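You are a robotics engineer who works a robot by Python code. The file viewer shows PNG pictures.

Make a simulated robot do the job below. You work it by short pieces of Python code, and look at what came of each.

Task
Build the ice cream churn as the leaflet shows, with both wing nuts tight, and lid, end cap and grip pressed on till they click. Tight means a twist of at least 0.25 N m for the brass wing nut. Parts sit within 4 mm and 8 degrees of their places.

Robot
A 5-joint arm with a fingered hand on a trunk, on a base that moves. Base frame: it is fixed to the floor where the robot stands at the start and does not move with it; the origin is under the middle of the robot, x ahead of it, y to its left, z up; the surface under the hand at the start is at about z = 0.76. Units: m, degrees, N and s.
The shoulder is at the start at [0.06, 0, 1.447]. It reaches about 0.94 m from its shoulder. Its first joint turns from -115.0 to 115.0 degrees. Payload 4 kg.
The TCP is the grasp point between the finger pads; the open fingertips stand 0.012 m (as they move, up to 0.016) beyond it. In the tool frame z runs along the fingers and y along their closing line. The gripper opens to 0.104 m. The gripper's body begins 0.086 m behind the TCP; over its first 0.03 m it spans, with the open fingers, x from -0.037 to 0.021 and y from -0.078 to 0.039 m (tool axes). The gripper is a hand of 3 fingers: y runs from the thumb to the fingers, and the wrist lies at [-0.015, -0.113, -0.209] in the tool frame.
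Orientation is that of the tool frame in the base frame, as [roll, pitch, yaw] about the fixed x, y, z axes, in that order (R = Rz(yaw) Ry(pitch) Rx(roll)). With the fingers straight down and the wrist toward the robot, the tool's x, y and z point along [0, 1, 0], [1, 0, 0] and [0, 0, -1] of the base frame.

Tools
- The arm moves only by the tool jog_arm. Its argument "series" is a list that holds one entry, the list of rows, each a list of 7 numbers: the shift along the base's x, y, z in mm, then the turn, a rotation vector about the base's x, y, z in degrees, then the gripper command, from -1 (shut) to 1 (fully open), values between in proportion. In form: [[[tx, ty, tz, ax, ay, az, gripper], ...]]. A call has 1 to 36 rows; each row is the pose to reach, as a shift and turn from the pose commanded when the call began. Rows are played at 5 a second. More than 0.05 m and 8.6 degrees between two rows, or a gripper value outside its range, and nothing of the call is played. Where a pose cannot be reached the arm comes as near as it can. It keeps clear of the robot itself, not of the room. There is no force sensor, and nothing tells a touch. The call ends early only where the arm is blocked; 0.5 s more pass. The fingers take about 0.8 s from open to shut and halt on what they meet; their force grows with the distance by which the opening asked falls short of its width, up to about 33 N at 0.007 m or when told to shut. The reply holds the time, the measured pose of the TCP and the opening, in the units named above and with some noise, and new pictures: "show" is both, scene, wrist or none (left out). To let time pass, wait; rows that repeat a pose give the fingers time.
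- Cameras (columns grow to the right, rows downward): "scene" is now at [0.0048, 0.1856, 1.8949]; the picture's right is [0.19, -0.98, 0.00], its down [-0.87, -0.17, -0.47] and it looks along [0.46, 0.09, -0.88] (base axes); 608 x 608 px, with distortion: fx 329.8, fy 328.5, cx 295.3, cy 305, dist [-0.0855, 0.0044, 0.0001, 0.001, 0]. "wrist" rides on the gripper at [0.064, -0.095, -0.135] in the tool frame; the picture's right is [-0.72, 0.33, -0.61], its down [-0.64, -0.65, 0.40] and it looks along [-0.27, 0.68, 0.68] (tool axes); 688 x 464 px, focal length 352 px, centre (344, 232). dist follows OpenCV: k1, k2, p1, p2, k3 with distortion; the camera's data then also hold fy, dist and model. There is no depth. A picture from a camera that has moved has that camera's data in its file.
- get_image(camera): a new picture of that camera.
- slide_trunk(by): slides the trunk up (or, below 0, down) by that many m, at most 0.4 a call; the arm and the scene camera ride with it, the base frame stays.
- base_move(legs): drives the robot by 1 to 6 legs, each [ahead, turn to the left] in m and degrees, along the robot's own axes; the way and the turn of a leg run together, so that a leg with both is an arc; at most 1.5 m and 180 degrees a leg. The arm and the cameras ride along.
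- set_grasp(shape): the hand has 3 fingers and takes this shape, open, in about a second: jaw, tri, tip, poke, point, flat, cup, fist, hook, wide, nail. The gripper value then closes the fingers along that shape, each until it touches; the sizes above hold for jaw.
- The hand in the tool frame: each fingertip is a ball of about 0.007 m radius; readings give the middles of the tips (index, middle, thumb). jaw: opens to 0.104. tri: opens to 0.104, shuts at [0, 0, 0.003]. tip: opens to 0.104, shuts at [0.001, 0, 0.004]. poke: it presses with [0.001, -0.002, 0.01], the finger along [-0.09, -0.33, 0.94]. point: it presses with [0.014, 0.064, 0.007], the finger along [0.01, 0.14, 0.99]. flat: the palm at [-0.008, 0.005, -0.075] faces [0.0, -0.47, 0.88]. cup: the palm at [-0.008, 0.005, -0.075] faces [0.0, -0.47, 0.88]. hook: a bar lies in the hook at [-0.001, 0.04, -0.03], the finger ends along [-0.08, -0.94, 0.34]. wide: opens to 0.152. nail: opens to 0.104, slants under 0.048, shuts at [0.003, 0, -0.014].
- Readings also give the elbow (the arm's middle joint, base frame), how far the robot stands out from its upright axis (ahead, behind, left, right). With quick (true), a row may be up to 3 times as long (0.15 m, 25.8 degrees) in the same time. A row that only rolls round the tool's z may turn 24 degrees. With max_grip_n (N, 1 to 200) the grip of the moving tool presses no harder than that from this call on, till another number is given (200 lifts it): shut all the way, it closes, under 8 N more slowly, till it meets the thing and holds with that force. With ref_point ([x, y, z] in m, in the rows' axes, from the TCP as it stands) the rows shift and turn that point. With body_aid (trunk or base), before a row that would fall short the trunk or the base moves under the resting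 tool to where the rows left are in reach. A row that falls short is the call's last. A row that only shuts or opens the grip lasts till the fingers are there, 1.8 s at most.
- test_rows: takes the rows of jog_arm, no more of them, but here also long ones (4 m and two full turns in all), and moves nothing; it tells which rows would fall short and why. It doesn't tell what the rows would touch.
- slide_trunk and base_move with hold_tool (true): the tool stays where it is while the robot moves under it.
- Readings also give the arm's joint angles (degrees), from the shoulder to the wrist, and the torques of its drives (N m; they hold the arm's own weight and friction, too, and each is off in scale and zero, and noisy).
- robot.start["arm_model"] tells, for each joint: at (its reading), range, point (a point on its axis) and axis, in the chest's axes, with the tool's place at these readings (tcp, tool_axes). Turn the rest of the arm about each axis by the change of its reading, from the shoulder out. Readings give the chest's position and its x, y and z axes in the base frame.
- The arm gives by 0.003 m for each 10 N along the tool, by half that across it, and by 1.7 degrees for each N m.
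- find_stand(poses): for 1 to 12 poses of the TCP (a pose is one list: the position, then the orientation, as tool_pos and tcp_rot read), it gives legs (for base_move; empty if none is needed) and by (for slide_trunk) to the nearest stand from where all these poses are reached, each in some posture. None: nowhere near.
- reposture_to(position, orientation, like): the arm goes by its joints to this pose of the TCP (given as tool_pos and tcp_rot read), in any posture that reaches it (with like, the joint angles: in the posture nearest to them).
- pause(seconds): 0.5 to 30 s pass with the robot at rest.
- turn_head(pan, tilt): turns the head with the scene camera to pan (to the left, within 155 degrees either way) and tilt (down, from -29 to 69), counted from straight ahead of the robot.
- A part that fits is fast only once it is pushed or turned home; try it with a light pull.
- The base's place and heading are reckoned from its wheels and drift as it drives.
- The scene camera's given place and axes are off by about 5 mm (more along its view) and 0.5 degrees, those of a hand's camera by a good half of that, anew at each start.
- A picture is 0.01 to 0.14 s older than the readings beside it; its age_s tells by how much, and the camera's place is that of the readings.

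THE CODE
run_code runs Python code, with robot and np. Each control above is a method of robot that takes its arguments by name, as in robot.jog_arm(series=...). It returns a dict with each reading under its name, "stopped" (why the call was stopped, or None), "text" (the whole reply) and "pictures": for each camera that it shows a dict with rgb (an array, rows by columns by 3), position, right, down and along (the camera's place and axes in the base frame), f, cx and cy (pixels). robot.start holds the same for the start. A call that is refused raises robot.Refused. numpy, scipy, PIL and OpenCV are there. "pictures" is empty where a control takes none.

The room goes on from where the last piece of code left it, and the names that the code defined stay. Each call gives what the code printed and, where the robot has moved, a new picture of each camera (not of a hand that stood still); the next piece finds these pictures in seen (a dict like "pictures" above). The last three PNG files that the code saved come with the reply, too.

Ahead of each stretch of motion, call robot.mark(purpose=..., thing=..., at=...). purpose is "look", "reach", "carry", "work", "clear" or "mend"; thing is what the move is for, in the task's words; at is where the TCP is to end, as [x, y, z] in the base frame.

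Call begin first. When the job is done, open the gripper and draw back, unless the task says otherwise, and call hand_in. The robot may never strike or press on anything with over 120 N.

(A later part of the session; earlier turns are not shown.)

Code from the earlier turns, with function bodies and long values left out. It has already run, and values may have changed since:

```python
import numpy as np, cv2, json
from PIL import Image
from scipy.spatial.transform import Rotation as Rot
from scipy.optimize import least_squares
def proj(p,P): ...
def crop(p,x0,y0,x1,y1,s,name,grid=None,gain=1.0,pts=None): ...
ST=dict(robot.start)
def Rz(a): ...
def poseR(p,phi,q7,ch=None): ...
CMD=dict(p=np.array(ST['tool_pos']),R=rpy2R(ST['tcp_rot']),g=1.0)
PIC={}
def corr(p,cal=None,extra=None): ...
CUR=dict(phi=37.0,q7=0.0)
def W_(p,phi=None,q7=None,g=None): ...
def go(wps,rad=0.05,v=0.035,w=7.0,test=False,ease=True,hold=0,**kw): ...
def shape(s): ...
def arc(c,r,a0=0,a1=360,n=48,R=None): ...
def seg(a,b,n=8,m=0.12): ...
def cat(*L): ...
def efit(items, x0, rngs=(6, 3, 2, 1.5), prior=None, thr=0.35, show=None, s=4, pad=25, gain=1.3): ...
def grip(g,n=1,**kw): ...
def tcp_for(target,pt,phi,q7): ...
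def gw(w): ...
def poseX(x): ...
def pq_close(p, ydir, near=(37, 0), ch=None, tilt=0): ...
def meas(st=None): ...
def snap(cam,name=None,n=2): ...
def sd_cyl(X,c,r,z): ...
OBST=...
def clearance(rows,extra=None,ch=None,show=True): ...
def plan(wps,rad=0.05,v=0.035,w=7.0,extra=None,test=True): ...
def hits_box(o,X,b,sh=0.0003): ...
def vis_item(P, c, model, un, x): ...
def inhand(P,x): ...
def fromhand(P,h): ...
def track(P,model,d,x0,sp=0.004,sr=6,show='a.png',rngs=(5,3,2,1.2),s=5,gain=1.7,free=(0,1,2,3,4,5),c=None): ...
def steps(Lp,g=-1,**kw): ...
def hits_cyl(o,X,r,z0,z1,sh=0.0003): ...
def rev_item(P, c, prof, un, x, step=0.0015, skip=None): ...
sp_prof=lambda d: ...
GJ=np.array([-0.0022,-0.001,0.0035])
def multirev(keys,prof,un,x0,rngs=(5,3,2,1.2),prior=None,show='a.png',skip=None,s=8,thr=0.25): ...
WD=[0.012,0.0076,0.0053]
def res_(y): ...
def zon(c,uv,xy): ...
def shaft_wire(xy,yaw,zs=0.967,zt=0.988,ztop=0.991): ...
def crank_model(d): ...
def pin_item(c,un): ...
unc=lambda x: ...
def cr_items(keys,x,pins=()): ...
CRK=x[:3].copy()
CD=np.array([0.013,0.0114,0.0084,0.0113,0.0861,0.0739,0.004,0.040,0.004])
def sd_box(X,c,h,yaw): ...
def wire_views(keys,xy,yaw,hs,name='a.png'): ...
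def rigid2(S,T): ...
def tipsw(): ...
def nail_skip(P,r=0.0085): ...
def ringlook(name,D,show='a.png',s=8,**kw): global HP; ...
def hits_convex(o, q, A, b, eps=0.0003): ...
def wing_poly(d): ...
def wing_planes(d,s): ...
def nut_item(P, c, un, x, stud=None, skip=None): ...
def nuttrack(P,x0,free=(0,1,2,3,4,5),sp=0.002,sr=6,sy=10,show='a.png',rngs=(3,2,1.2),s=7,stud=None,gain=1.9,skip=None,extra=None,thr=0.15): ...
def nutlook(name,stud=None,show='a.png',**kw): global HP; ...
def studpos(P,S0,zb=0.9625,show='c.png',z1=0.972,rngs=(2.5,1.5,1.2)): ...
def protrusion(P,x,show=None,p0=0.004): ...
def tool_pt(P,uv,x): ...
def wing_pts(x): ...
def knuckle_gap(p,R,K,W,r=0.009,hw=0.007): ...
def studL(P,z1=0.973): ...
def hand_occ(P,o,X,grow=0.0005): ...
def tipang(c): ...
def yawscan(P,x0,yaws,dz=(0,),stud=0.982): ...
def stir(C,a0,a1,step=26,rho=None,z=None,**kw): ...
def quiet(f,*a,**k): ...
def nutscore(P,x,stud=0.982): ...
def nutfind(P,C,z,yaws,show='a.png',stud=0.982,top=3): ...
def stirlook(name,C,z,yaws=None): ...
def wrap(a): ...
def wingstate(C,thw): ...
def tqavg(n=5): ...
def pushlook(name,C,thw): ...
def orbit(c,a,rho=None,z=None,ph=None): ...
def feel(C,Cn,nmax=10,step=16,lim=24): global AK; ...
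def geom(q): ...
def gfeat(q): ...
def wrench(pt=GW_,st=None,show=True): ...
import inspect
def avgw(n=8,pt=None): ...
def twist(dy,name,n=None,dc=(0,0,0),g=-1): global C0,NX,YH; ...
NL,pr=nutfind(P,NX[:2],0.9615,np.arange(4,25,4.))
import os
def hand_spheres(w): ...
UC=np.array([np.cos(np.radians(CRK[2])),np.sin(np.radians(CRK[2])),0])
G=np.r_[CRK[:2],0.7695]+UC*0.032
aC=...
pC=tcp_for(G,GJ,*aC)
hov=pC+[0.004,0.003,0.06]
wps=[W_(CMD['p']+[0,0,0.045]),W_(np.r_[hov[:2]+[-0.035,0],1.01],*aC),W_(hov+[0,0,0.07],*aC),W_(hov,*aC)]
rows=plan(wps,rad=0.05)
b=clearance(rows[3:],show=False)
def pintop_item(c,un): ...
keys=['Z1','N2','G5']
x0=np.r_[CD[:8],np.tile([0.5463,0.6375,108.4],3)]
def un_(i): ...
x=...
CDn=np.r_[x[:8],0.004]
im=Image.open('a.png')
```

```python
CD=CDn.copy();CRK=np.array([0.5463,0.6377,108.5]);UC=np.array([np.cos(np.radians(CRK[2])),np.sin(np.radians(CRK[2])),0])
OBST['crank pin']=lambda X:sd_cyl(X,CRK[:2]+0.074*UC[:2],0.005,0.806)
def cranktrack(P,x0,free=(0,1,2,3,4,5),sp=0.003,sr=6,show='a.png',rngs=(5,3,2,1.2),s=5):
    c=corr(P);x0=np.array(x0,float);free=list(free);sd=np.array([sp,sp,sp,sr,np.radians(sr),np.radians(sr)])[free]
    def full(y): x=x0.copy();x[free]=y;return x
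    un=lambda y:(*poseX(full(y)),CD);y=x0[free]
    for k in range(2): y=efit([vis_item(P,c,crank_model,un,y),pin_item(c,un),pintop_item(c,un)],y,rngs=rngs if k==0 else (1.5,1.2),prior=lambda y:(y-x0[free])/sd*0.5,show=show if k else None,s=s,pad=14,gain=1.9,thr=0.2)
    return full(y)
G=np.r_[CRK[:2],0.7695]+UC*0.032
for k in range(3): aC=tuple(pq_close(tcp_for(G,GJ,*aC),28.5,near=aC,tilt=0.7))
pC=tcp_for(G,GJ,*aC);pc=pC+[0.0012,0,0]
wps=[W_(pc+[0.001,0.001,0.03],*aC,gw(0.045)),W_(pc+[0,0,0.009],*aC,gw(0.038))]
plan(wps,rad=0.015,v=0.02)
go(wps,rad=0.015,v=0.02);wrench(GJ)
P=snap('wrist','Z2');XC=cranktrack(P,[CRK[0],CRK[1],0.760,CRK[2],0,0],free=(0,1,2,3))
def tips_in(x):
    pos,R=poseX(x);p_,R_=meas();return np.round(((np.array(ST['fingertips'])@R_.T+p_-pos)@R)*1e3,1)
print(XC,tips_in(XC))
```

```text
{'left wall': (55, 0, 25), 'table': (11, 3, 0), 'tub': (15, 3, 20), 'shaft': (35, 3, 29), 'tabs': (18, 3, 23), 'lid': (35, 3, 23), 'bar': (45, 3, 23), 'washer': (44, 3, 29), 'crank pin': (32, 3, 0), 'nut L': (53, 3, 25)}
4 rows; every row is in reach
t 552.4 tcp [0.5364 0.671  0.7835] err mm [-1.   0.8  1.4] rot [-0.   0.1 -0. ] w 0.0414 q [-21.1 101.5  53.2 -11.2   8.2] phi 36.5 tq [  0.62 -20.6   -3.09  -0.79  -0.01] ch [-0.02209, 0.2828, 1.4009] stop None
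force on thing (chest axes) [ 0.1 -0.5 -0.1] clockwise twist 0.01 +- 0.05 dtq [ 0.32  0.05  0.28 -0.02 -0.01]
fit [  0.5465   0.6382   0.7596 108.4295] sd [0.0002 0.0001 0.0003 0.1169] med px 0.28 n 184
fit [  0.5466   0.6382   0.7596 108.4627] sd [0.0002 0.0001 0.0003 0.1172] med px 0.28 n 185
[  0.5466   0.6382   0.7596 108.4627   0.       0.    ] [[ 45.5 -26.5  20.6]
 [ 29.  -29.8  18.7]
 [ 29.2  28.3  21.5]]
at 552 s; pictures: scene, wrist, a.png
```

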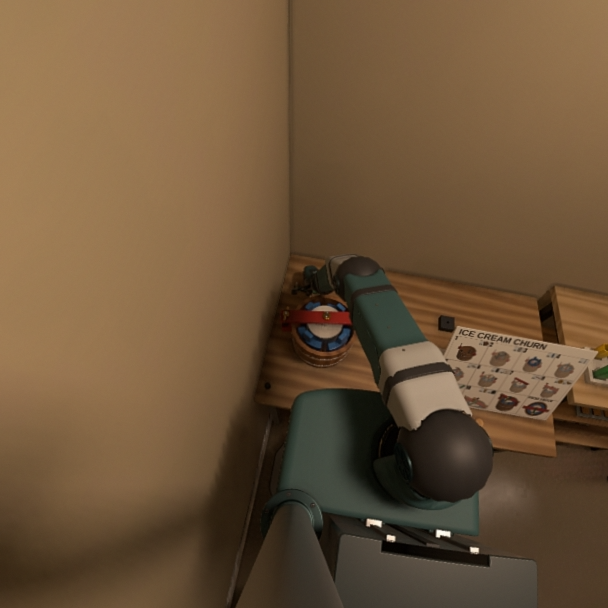

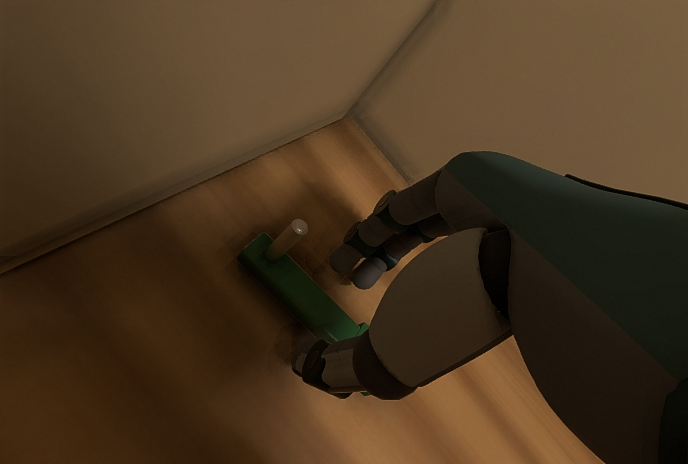

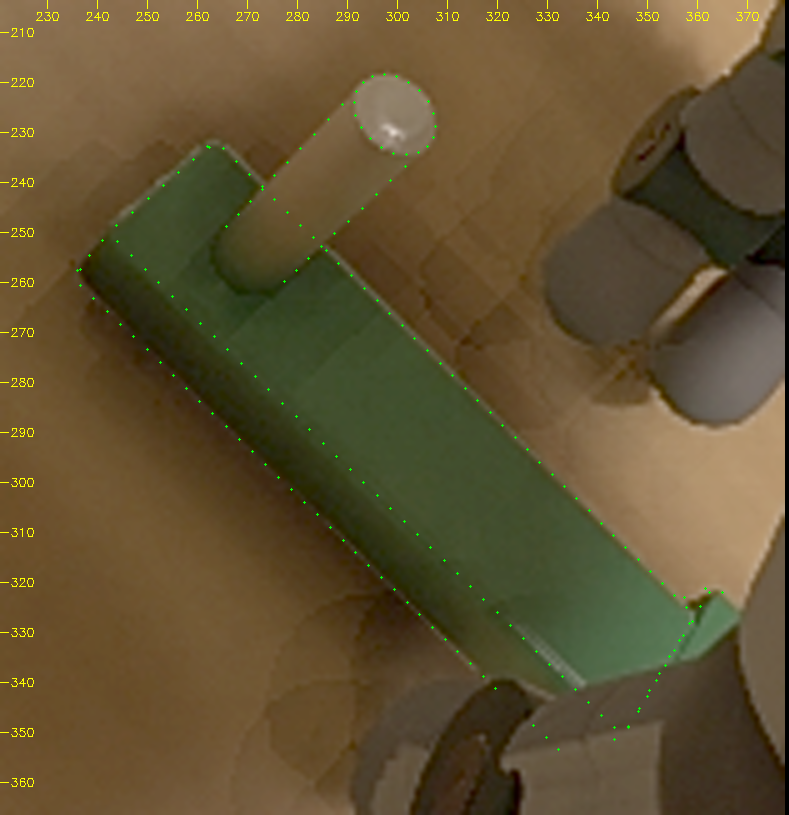

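```python
p0=CMD['p'].copy()
steps([p0+[0,0,-0.006],p0+[0,0,-0.0095],p0+[0,0,-0.011]],g=gw(0.032));wrench(GJ);print(tips_in(XC))
t=tips_in(XC)
if t[:,2].max()<11.0:
    grip(-1,max_grip_n=12);wrench(GJ);print(ST['fingertips'])
P=snap('wrist','Z3');XC=cranktrack(P,XC,sr=8,rngs=(7,5,3,2,1.2));print(XC,np.degrees(XC[4:]),tips_in(XC))
```

```text
t 553.5 tcp [0.5368 0.6691 0.773 ] err mm [-0.5 -1.1  1.8] rot [-0.   0.1 -0.1] w 0.0315 q [-20.9 103.8  50.2 -10.5   8.1] phi 36.5 tq [ -0.17 -19.91  -3.56  -0.79   0.02] ch [-0.02209, 0.2827, 1.4009] stop None
force on thing (chest axes) [ 1.   1.2 -2.4] clockwise twist -0.01 +- 0.05 dtq [-0.47  0.61 -0.12 -0.02  0.01]
[[ 42.8 -21.4   9.3]
 [ 26.3 -24.8   8.1]
 [ 28.4  22.7  10.4]]
t 554.6 tcp [0.5369 0.67   0.7734] err mm [-0.4 -0.2  2.2] rot [-0.   0.  -0.1] w 0.0147 q [-21.  103.8  50.1 -10.5   8.1] phi 36.6 tq [  0.57 -19.53  -2.47  -0.53  -0.05] ch [-0.02219, 0.2827, 1.4009] stop None
force on thing (chest axes) [-0.7 -0.8 -0.8] clockwise twist -0.01 +- 0.05 dtq [ 0.27  1.01  0.98  0.25 -0.05]
[[0.0062, 0.0146, 0.0035], [-0.0118, 0.0107, 0.0038], [-0.0002, -0.0188, 0.0023]]
fit [  0.5456   0.638    0.7596 110.9085   0.0036  -0.002 ] sd [0.0002 0.0001 0.0004 0.2021 0.003  0.0036] med px 0.24 n 159
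fit [  0.5459   0.6382   0.759  111.0225   0.0046   0.0016] sd [0.0002 0.0001 0.0003 0.204  0.0031 0.0034] med px 0.27 n 157
[  0.5459   0.6382   0.759  111.0225   0.0046   0.0016] [0.2635 0.0935] [[ 41.3 -16.7  11. ]
 [ 23.  -15.1   9.3]
 [ 30.6  15.6  12.1]]
at 555 s; pictures: scene, wrist, a.png
```

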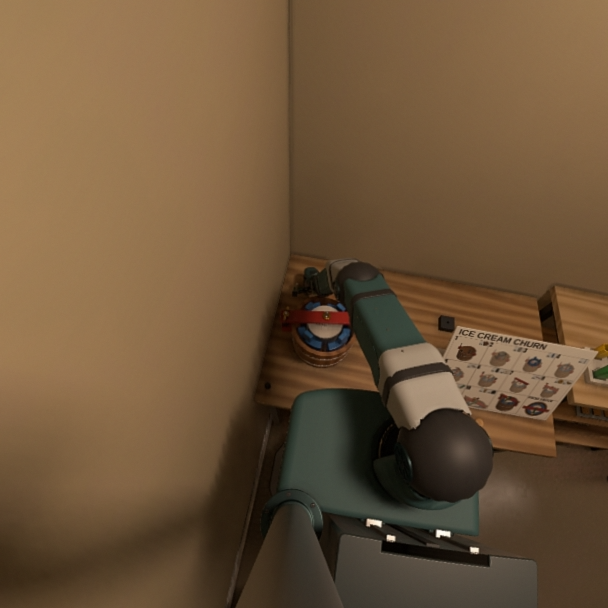

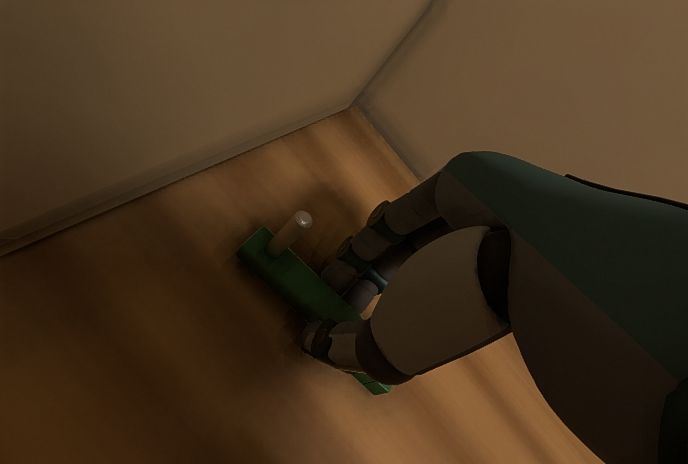

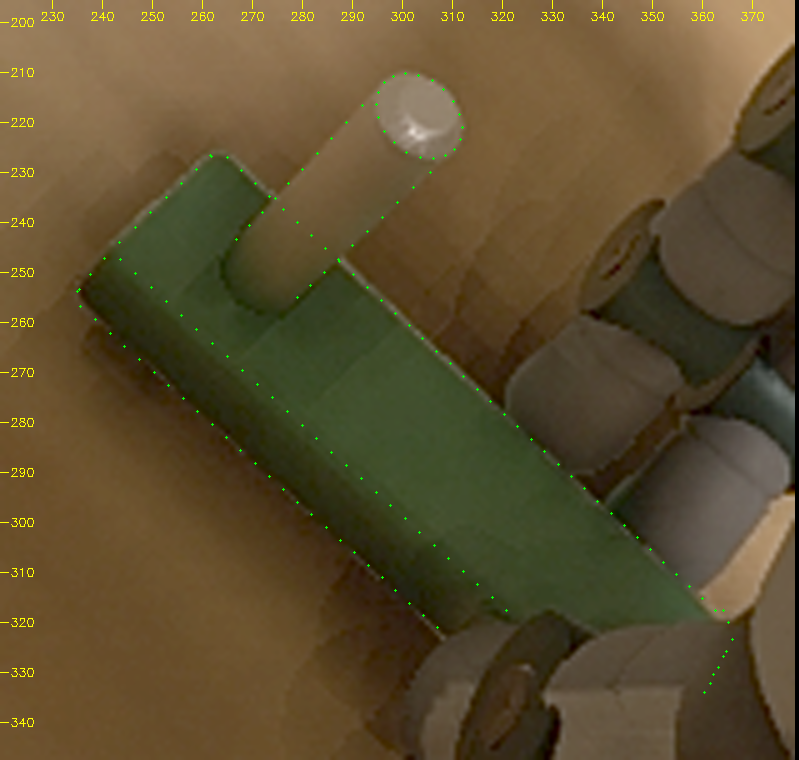

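```python
HC=inhand(P,XC);p0=CMD['p'].copy()
robot.mark(purpose='carry',thing='crank',at=[0.352,0.572,0.983])
steps([p0+[0,0,0.003],p0+[0,0,0.009],p0+[0,0,0.017],p0+[0,0,0.025]]);print(ST['fingertips'])
P=snap('wrist','Z4');XC=cranktrack(P,fromhand(P,HC),sr=8,rngs=(7,5,3,2,1.2));print(XC,np.degrees(XC[4:]),tips_in(XC))
h=inhand(P,XC);print('slip',np.round((h[0]-HC[0])*1e3,1),np.round(np.degrees(Rot.from_matrix(HC[1].T@h[1]).as_rotvec()),1));HC=h
```

```text
t 555.8 tcp [0.536  0.6698 0.7966] err mm [-1.3 -0.4  0.4] rot [-0.   0.1 -0.1] w 0.0117 q [-21.   98.7  57.1 -12.3   8.1] phi 36.5 tq [  0.23 -20.76  -3.62  -0.76   0.03] ch [-0.02219, 0.2827, 1.4009] stop None
[[0.006, 0.0127, 0.0036], [-0.0108, 0.0115, 0.0042], [-0.0019, -0.0166, 0.0032]]
fit [  0.5499   0.6392   0.7799 114.1215  -0.0181   0.0199] sd [0.0002 0.0001 0.0003 0.1636 0.003  0.0031] med px 0.18 n 154
fit [  0.55     0.6393   0.7796 114.1811  -0.0166   0.0207] sd [0.0002 0.0001 0.0003 0.173  0.003  0.0031] med px 0.16 n 150
[  0.55     0.6393   0.7796 114.1811  -0.0166   0.0207] [-0.9489  1.1837] [[ 40.6 -11.6  14.2]
 [ 23.9 -11.6  12.1]
 [ 30.6  17.1  13.6]]
slip [-1.1  4.8  2.5] [1.4 0.7 3.2]
at 556 s; pictures: scene, wrist, a.png
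```

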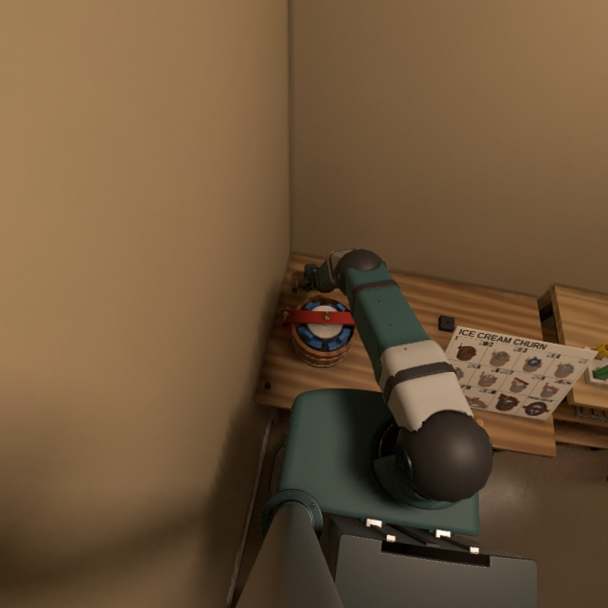

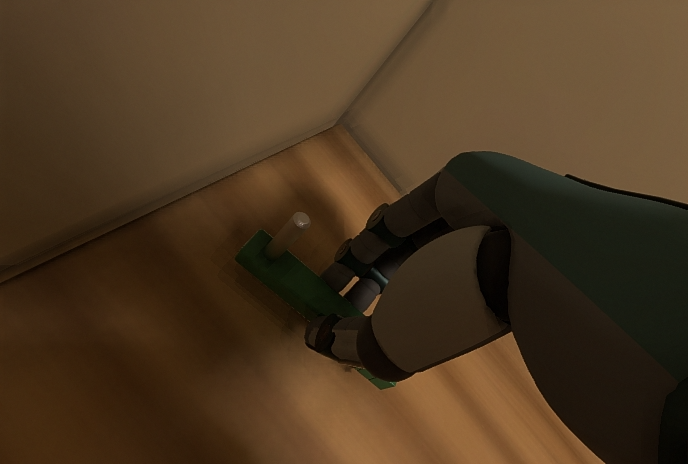

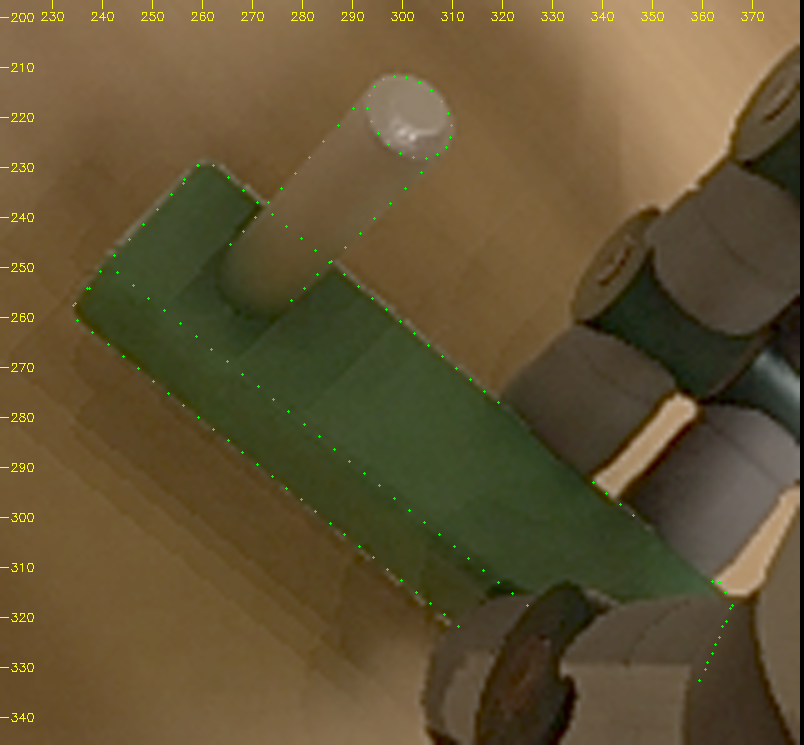

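```python
c=corr(P);pos,R=poseX(XC);(q,t),B=crank_model(CD);o=R.T@(c['position']-pos);ok=~np.any([hits_box(o,q,b) for b in B],0)
crop(P,325,295,425,410,8,'b.png',grid=10,gain=1.9,pts=proj(c,q[ok]@R.T+pos))
P3=PIC['Z3'];crop(P3,325,295,425,410,8,'c.png',grid=10,gain=1.9)
```

```text
at 556 s; pictures: b.png, c.png
```

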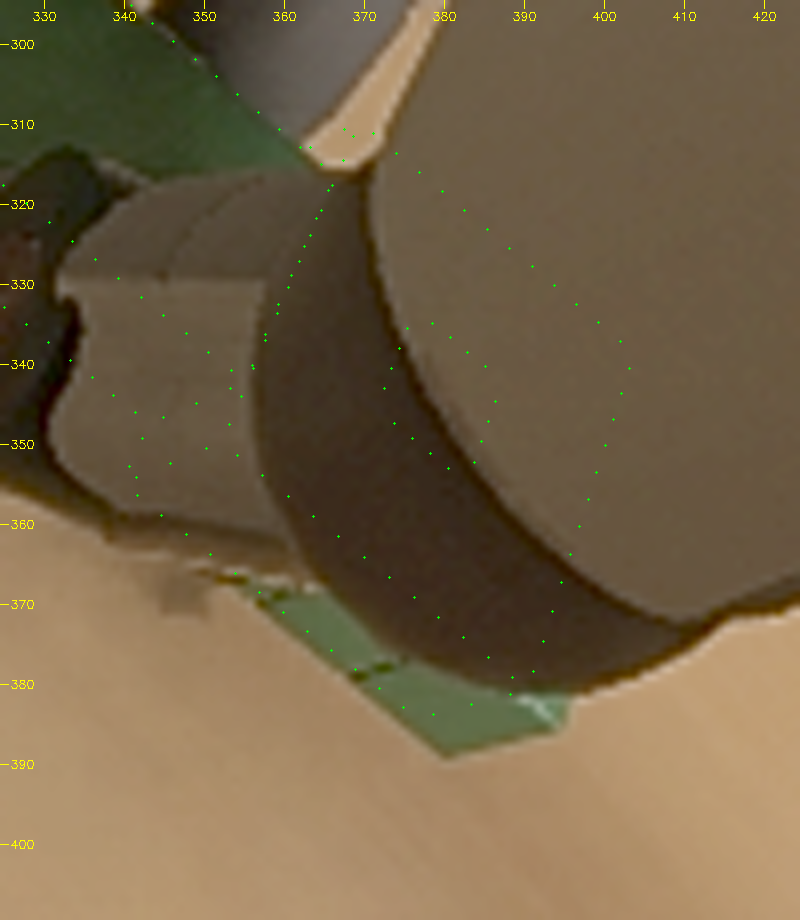

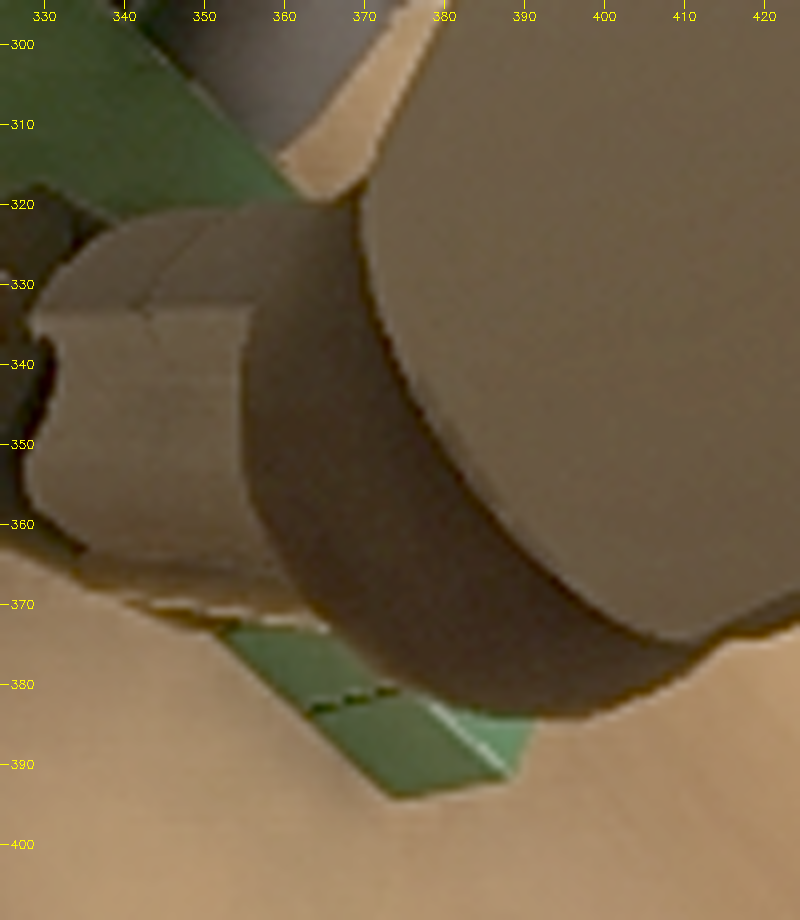

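```python
CM=np.zeros((464,688),np.uint8)
cv2.fillPoly(CM,[np.array([(150,150),(330,150),(330,262),(345,285),(364,310),(360,313),(335,309),(318,312),(303,322),(150,330)])],1)
cv2.fillPoly(CM,[np.array([(350,370),(364,371),(375,380),(388,383),(405,383),(405,405),(340,405)])],1)
def crankfit(P,x0,free=(0,1,2,3,4,5),sp=0.004,sr=6,show='a.png',rngs=(5,3,2,1.2),s=4,c=None,thr=0.2):
    c=c or corr(P);x0=np.array(x0,float);free=list(free);sd=np.array([sp,sp,sp,sr,np.radians(sr),np.radians(sr)])[free]
    def full(y): x=x0.copy();x[free]=y;return x
    un=lambda y:(*poseX(full(y)),CD);y=x0[free];(q,t),B=crank_model(CD)
    E=cat(seg([-0.012,0.013,0],[0.004,0.013,0],20,0),seg([-0.013,0.013,0.001],[-0.013,0.013,0.0105],14,0),seg([-0.013,0.012,CD[1]],[-0.013,0.009,CD[1]],4,0));q=np.vstack([q,E[0]]);t=np.vstack([t,E[1]])
    keep=~((q[:,0]>0.0135)&(q[:,1]>0.008)&(q[:,2]>0.0105))   # the arm's near upper edge is rounded and shows no clean line
    for k in range(3):
        pos,R,_=un(y);o=R.T@(c['position']-pos);uv=np.round(proj(c,q@R.T+pos)).astype(int);ok=keep&~np.any([hits_box(o,q,b) for b in B],0)&(CM[uv[:,1].clip(0,463),uv[:,0].clip(0,687)]>0)
        m=lambda y,ok=ok:(q[ok]@un(y)[1].T+un(y)[0],t[ok]@un(y)[1].T)
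        y=efit([(c,m),pin_item(c,un),pintop_item(c,un)],y,rngs=rngs if k==0 else (2,1.2),prior=lambda y:(y-x0[free])/sd*0.5,show=show if k==2 else None,s=s,pad=10,gain=1.9,thr=thr)
    return full(y)
x=XC.copy();ray_=poseX(XC)[0]+poseX(XC)[1]@[0.06,0,0.01]-c['position'];x[:3]-=ray_/np.linalg.norm(ray_)*0.005
XC=crankfit(P,x,s=5);print(XC,np.degrees(XC[4:]),tips_in(XC));HC=inhand(P,XC)
```

```text
fit [  0.5472   0.6377   0.7841 113.1389  -0.0205  -0.0065] sd [0.0001 0.0001 0.0002 0.1022 0.0028 0.0027] med px 0.12 n 163
fit [  0.5472   0.6377   0.7842 113.1459  -0.0211  -0.0064] sd [0.0001 0.0001 0.0002 0.103  0.0028 0.0027] med px 0.11 n 166
fit [  0.5472   0.6377   0.7842 113.1303  -0.0216  -0.0063] sd [0.0001 0.0001 0.0002 0.1034 0.0029 0.0027] med px 0.11 n 165
[  0.5472   0.6377   0.7842 113.1303  -0.0216  -0.0063] [-1.2373 -0.3592] [[ 41.1 -14.3  10.1]
 [ 24.4 -14.6   7.7]
 [ 30.6  14.1   9.9]]
at 556 s; pictures: a.png
```

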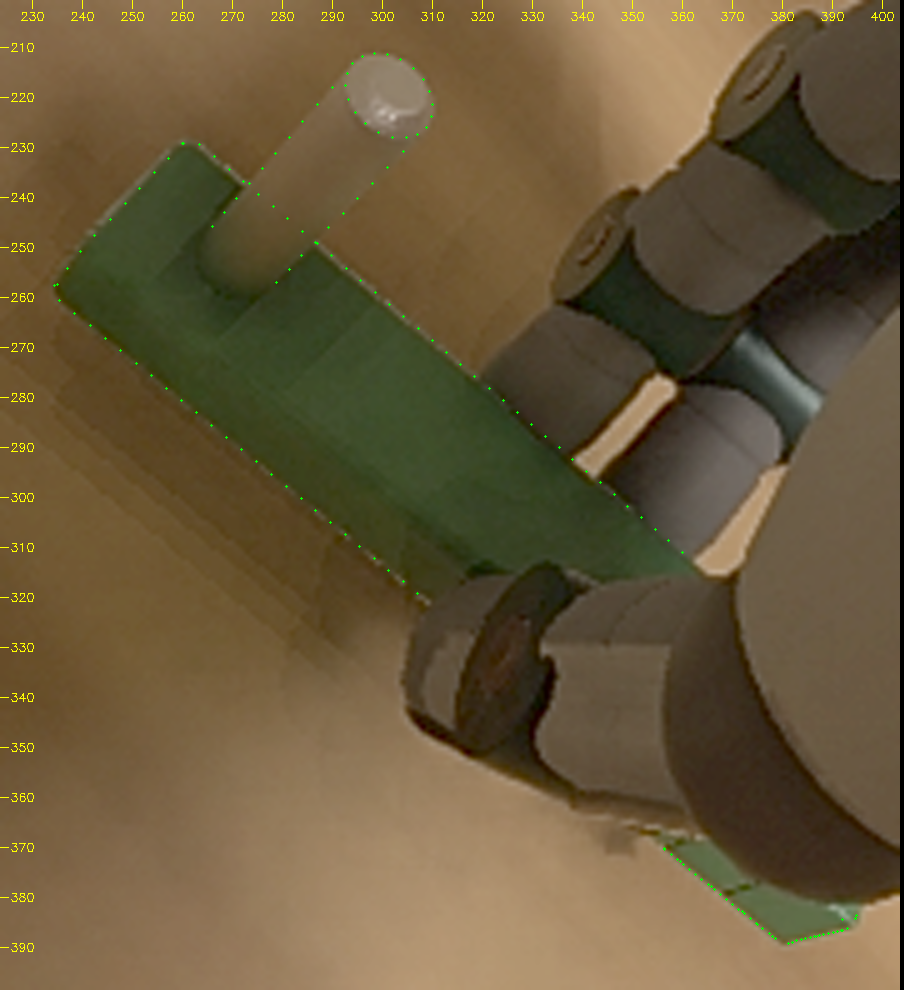

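```python
def crank_pose(H,hole,yaw=None,near=None):
    # TCP, pitch and roll that put the hub's underside at hole; level if yaw is None, else at that yaw with no roll about the arm
    a=np.array(near or (CUR['phi'],CUR['q7']),float)
    def Rw(a):
        p=tcp_for(hole,H[0],*a);return poseR(p,*a)[0]@H[1]
    def f(a):
        R=Rw(a);return [R[2,1]*57.3,R[2,0]*57.3 if yaw is None else (np.degrees(np.arctan2(R[1,0],R[0,0]))-yaw+180)%360-180]
    a=least_squares(f,a).x;R=Rw(a);return tcp_for(hole,H[0],*a),a[0],a[1],np.degrees(np.arctan2(R[1,0],R[0,0])),np.degrees(np.arcsin(R[2,0]))
def crank_spheres(H):
    L=[[x,0,0.006,0.0105] for x in np.linspace(0.02,0.08,7)]+[[0,0,0.006,0.017]]+[[0.074,0,z,0.005] for z in (0.02,0.03,0.042)]
    L=np.array(L);return np.c_[L[:,:3]@H[1].T+H[0],L[:,3]]
SH=np.array([0.3638,0.5430])
for yw in [None,112,110,108]: print(yw,crank_pose(HC,np.r_[SH,1.005],yw))
OBST.pop('crank pin',None)
ph,a0,a1,_,_=crank_pose(HC,np.r_[SH,1.005],110)
wps=[W_(np.r_[CMD['p'][:2]+[0.003,0.002],0.90]),W_(np.r_[CMD['p'][:2]+[-0.02,-0.008],1.045],a0,a1),W_(ph+[0,0,0.028],a0,a1),W_(ph,a0,a1)]
rows=plan(wps,rad=0.05,v=0.03,extra=crank_spheres(HC))
```

```text
None (array([0.3517, 0.5741, 1.0182]), np.float64(36.915094500731755), np.float64(10.074458089149957), np.float64(115.13767611186027), np.float64(2.6886019756386622e-14))
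112 (array([0.3536, 0.5742, 1.0194]), np.float64(37.4569618844156), np.float64(13.50618526621136), np.float64(112.00000000000706), np.float64(2.1435225611953617))
110 (array([0.3548, 0.5742, 1.0202]), np.float64(37.86422141985343), np.float64(15.703480901829941), np.float64(110.0000000002128), np.float64(3.5463662917872387))
108 (array([0.356 , 0.5741, 1.021 ]), np.float64(38.32285266751985), np.float64(17.91065096819941), np.float64(108.00000000268355), np.float64(4.983143500392954))
{'left wall': (48, 3, 35), 'table': (25, 0, 36), 'tub': (31, 0, 15), 'shaft': (0, 15, 36), 'tabs': (37, 0, 21), 'lid': (57, 0, 21), 'bar': (32, 15, 36), 'washer': (24, 15, 36), 'nut L': (28, 15, 35)}
16 rows; every row is in reach
at 556 s; pictures: scene, wrist
```

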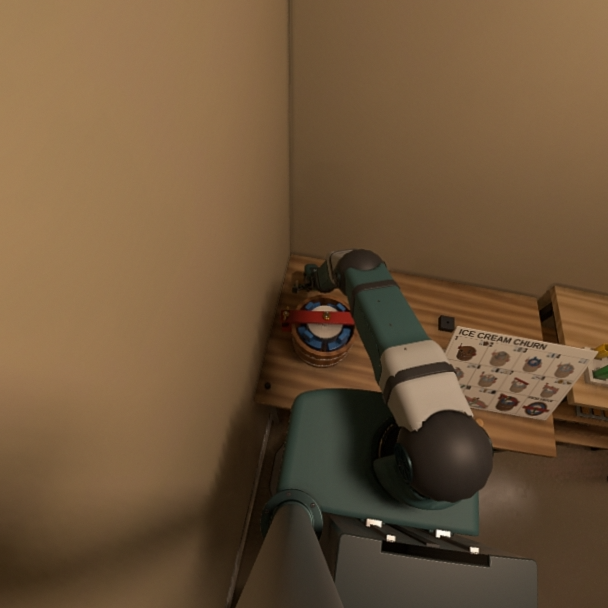

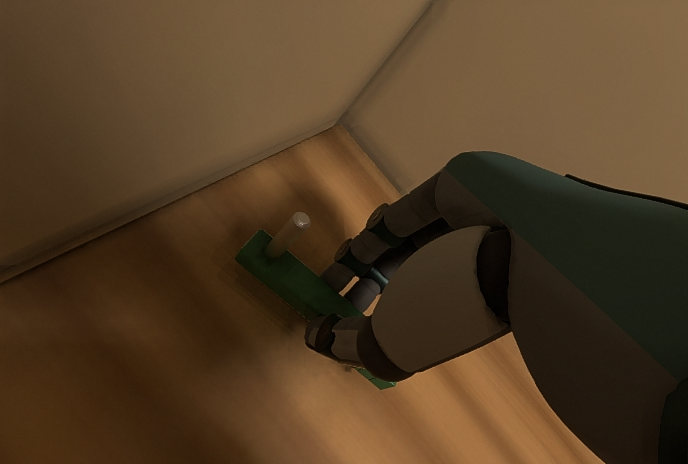

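```python
go(wps,rad=0.05,v=0.03);print(ST['fingertips'])
P=snap('wrist','Z5');XC=quiet(crankfit,P,fromhand(P,HC),s=5);print(XC,np.degrees(XC[4:]),tips_in(XC));h=inhand(P,XC)
print('slip',np.round((h[0]-HC[0])*1e3,1),np.round(np.degrees(Rot.from_matrix(HC[1].T@h[1]).as_rotvec()),1));HC=h
crop(P,280,340,420,464,7,'b.png',grid=10,gain=1.7,pts=proj(corr(P),np.array([np.r_[SH,z] for z in (0.9695,0.98,0.99,0.9933)])))
```

```text
t 559.3 tcp [0.3536 0.5732 1.0219] err mm [-1.2 -1.   1.7] rot [-0.1  0.2 -0. ] w 0.0123 q [-23.9  51.5 132.8 -42.1  15.8] phi 37.8 tq [ -0.12 -15.84   0.08  -0.76   0.05] ch [-0.02189, 0.2829, 1.4009] stop None
[[0.0068, 0.0119, 0.0032], [-0.0098, 0.0123, 0.0038], [0.0005, -0.0158, 0.0034]]
[  0.3624   0.5428   1.0066 111.5012   0.0743   0.0235] [4.2581 1.3456] [[ 40.4 -14.3  10. ]
 [ 24.  -15.8   7.9]
 [ 32.4  12.9   9.7]]
slip [0.9 0.8 0.3] [-0.4 -1.   1.6]
at 559 s; pictures: scene, wrist, a.png, b.png
```

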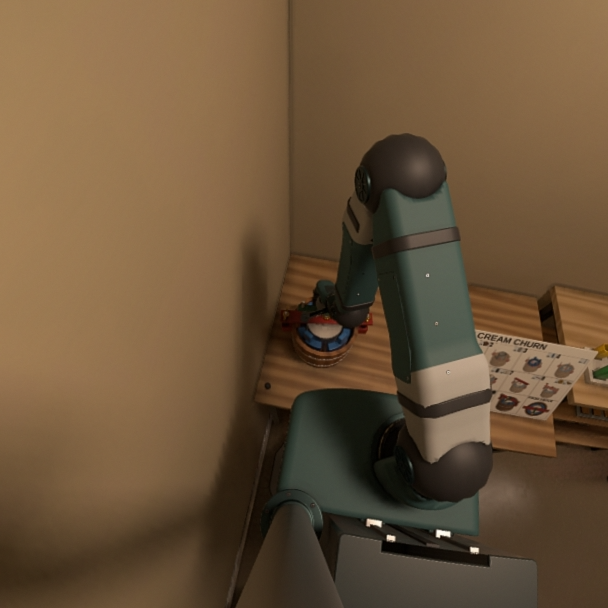

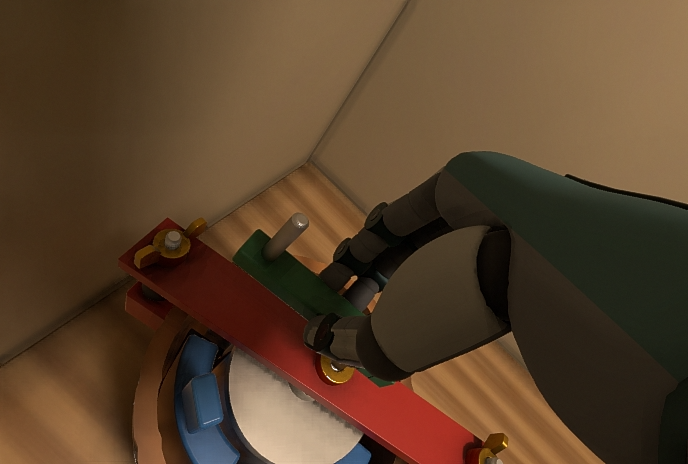

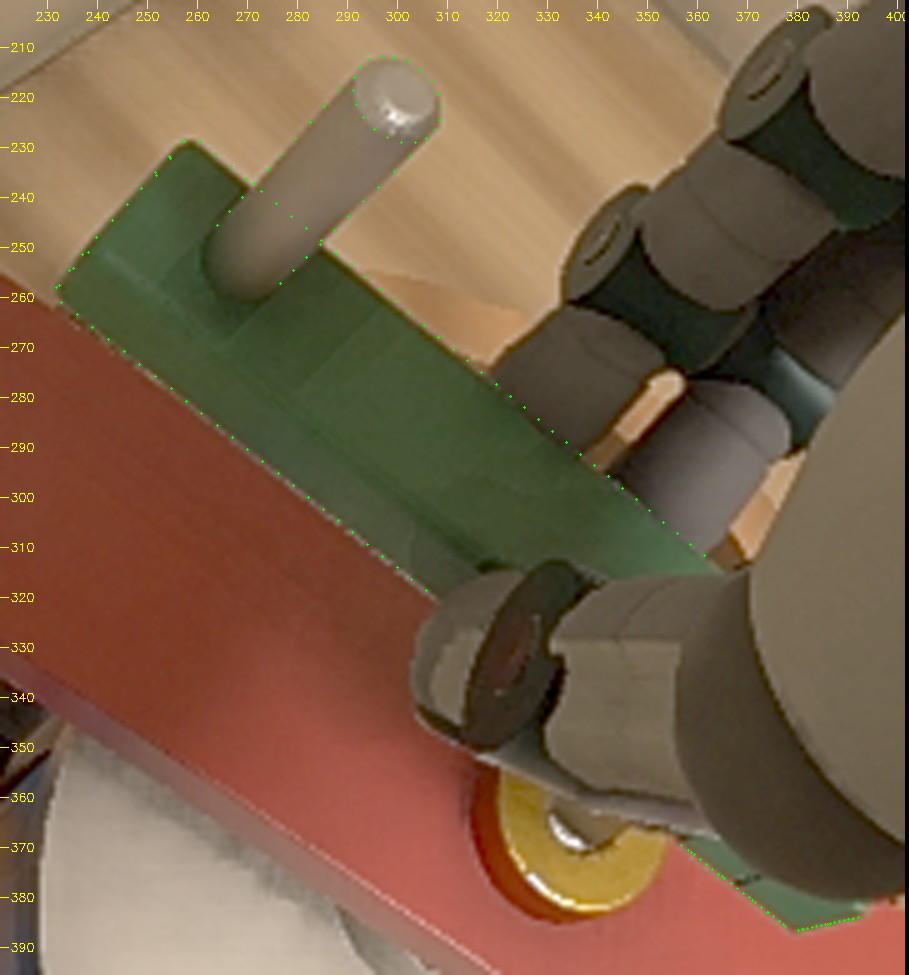

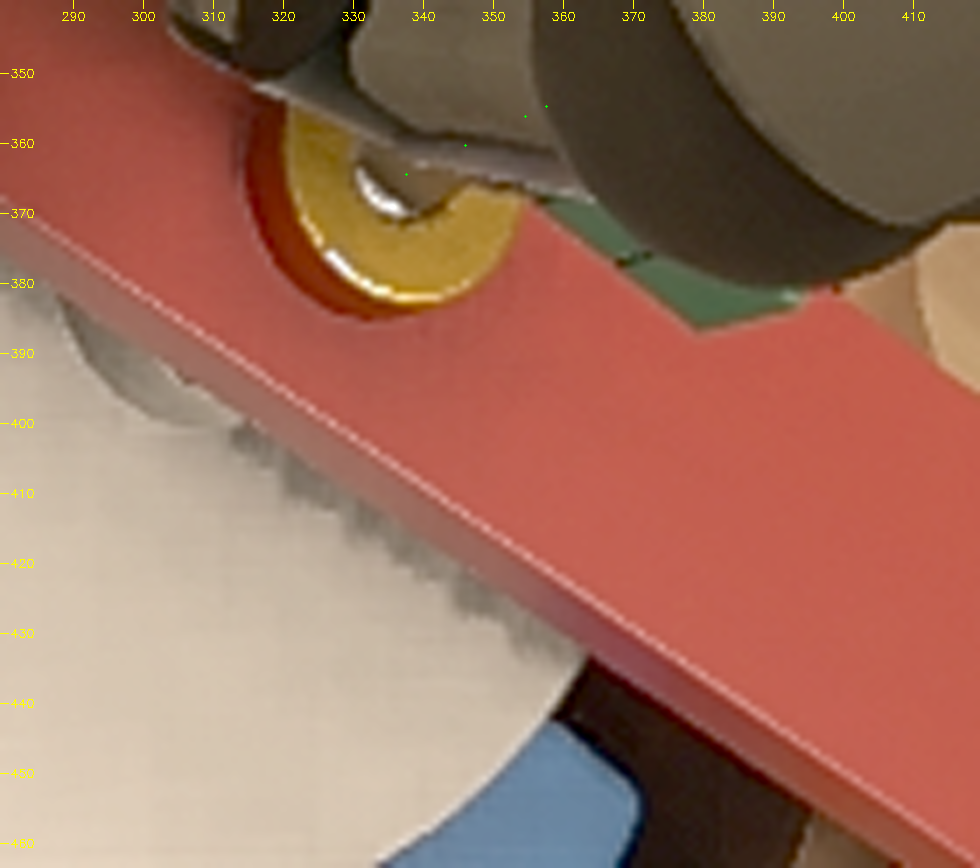

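```python
for n_ in ['WD','WSD','DW','WASH']:
    if n_ in globals(): print(n_,globals()[n_])
def below_thumb(q,X,c):
    uv=proj(c,X);return uv[:,1]<np.interp(uv[:,0],[300,315,338,362,375,388,410],[345,354,363,369,380,384,378])+1
def washer_at(P,xy,show='b.png'):
    c=corr(P);un=lambda y:(np.r_[y[:2],0.9695],np.eye(3),[y[2],0.008,0.0055]);y0=np.r_[xy,0.0135]
    return efit([rev_item(P,c,sp_prof,un,y0,skip=below_thumb,step=0.001)],y0,rngs=(3,2,1.2),show=show,s=12,pad=8,gain=1.5,thr=0.2)
# the washer against the shaft in an open view
P11=PIC['X11'];c11=corr(P11);un=lambda y:(np.r_[y[:2],0.9695],np.eye(3),[y[2],0.008,y[3]]);y0=np.r_[0.3635,0.5423,0.0135,0.0055]
efit([rev_item(P11,c11,sp_prof,un,y0,skip=lambda q,X,c:(np.hypot(q[:,0],q[:,1])<0.008)&((X-np.r_[y0[:2],0.9695])@(c['position']-np.r_[y0[:2],0.9695])<0),step=0.001)],y0,rngs=(4,3,2,1.2),show='c.png',s=8,pad=8,gain=1.5,thr=0.2)
ws=washer_at(P,SH);print('hole - washer mm',np.round((XC[:2]-ws[:2])*1e3,1))
print(nutfind(P,NL[:2],0.9615,np.arange(1,20,4.)))
```

```text
WD [0.012, 0.0076, 0.0053]
WASH [0.4766 0.258 ]
fit [0.3643 0.5427 0.0135 0.0039] sd [0.     0.     0.     0.0001] med px 0.44 n 158
fit [0.3597 0.5394 0.008 ] sd [0.0005 0.0003 0.0005] med px 0.40 n 53
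hole - washer mm [2.7 3.4]
fit [0.319  0.655  0.9614 9.2079] sd [0.0002 0.0003 0.0006 0.1867] med px 0.14 n 121
fit [0.319  0.655  0.9614 9.2077] sd [0.0002 0.0003 0.0006 0.1867] med px 0.14 n 121
fit [0.0084] sd [0.0002] med px 0.06 n 24
nut [0.319  0.655  0.9614 9.2077] stud out 8.45 mm
(array([0.319 , 0.655 , 0.9614, 9.2077, 0.    , 0.    ]), np.float64(0.008446906257986194))
at 559 s; pictures: b.png, a.png, c.png
```

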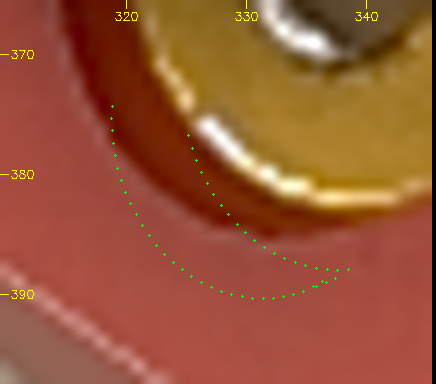

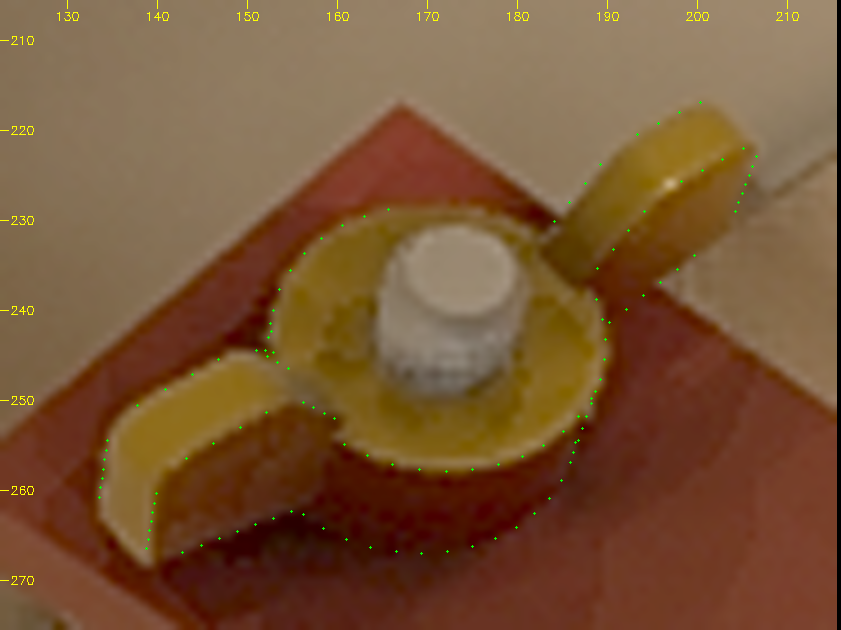

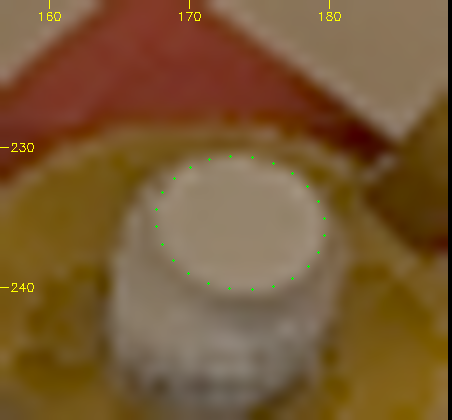

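```python
def washer_at(P,xy,show='b.png',mask=True):
    c=corr(P);y0=np.array(xy[:2],float)
    def pts(y): return cat(arc(np.r_[y[:2],0.9693],WD[0],n=72),arc(np.r_[y[:2],0.9693-WD[1]],WD[0],n=72),arc(np.r_[y[:2],0.9693],WD[2],n=30))
    X=pts(y0)[0];pos=np.r_[y0,0.9693];ok=~hits_cyl(c['position']-pos,X-pos,WD[0],-WD[1],0)&~hits_cyl(c['position']-pos,X-pos,0.0051,0.0005,0.025)
    if mask: ok&=~below_thumb(None,X,c)
    return efit([(c,lambda y:tuple(a[ok] for a in pts(y)))],y0,rngs=(3,2,1.2),show=show,s=12,pad=8,gain=1.5,thr=0.2)
print(washer_at(PIC['X11'],[0.3638,0.5425],show='c.png',mask=False),washer_at(PIC['X10'],[0.3638,0.5425],show=None,mask=False))
ws=washer_at(P,SH);print('hole - washer mm',np.round((XC[:2]-ws[:2])*1e3,1))
```

```text
fit [0.3654 0.5437] sd [0. 0.] med px 0.26 n 118
fit [0.3651 0.5432] sd [0. 0.] med px 0.16 n 119
[0.3654 0.5437] [0.3651 0.5432]
fit [0.3649 0.5441] sd [0.0001 0.0001] med px 0.11 n 82
hole - washer mm [-2.4 -1.3]
at 559 s; pictures: c.png, b.png
```

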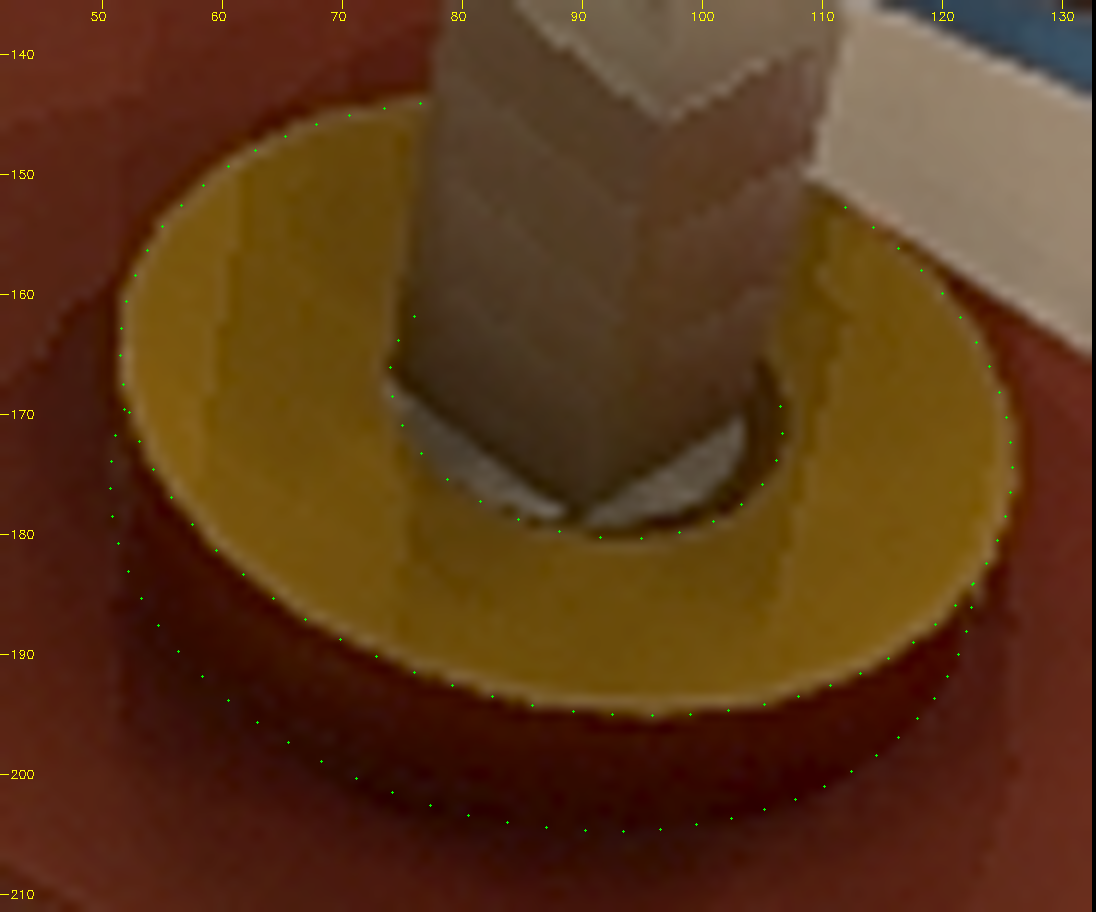

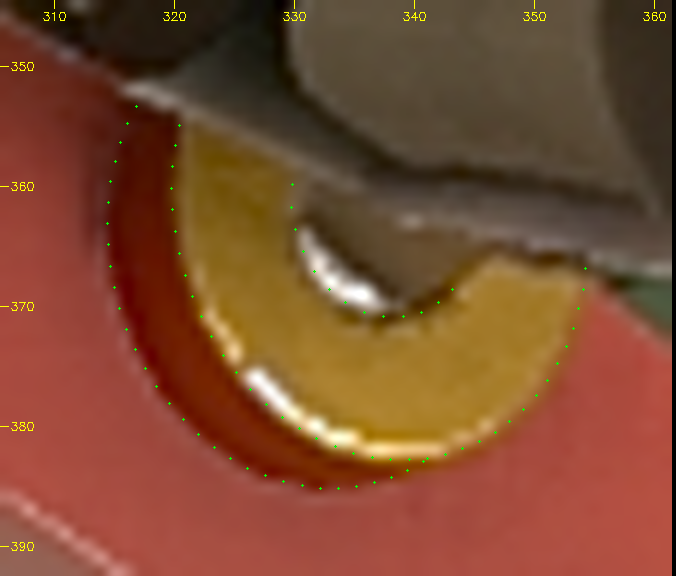

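```python
SH=np.array([0.3647,0.5438]);OFF=np.array([0.0007,0.0007,-0.0015])
p1,a0,a1,yw,tl=crank_pose(HC,np.r_[SH,0.9967]+OFF,109.5);print(p1-CMD['p'],a0,a1,tl)
go([W_(p1+[0,0,0.004],a0,a1),W_(p1,a0,a1)],rad=0.003,v=0.005)
def cranklook(name,washer=True):
    global XC,HC,P
    P=snap('wrist',name);XC=quiet(crankfit,P,fromhand(P,HC),s=5);h=inhand(P,XC)
    print('crank',np.round(XC[:4],4),'tilt',np.round(np.degrees(XC[4:]),1),'slip',np.round((h[0]-HC[0])*1e3,1),np.round(np.degrees(Rot.from_matrix(HC[1].T@h[1]).as_rotvec()),1),'\n',tips_in(XC).tolist());HC=h
    if washer: ws=quiet(washer_at,P,SH);print('washer',ws,'hole - washer mm',np.round((XC[:2]-ws[:2])*1e3,1))
    wrench(HC[0])
cranklook('Z6')
```

```text
[ 0.0026  0.0003 -0.009 ] 37.747799913688226 17.873644382817186 5.730822181583066
t 560.4 tcp [0.3571 0.5733 1.0123] err mm [-0.4 -1.3  1.1] rot [-0.1 -0.2  0.2] w 0.0122 q [-23.5  53.6 131.4 -42.8  17.6] phi 37.8 tq [  0.7  -15.41  -0.04  -0.94   0.  ] ch [-0.02219, 0.2828, 1.4009] stop None
crank [  0.365    0.5434   0.9971 110.2004] tilt [5.4 2.2] slip [ 0.3 -0.3 -0.4] [ 0.4 -0.3  0.5] 
 [[39.8, -14.4, 9.2], [23.4, -15.6, 7.2], [32.1, 13.0, 8.8]]
washer [0.3652 0.5437] hole - washer mm [-0.2 -0.3]
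force on thing (chest axes) [ 0.7 -0.6  0.6] clockwise twist 0.05 +- 0.06 dtq [ 0.4  -0.31 -0.24 -0.15 -0.  ]
at 560 s; pictures: scene, wrist, a.png, b.png
```

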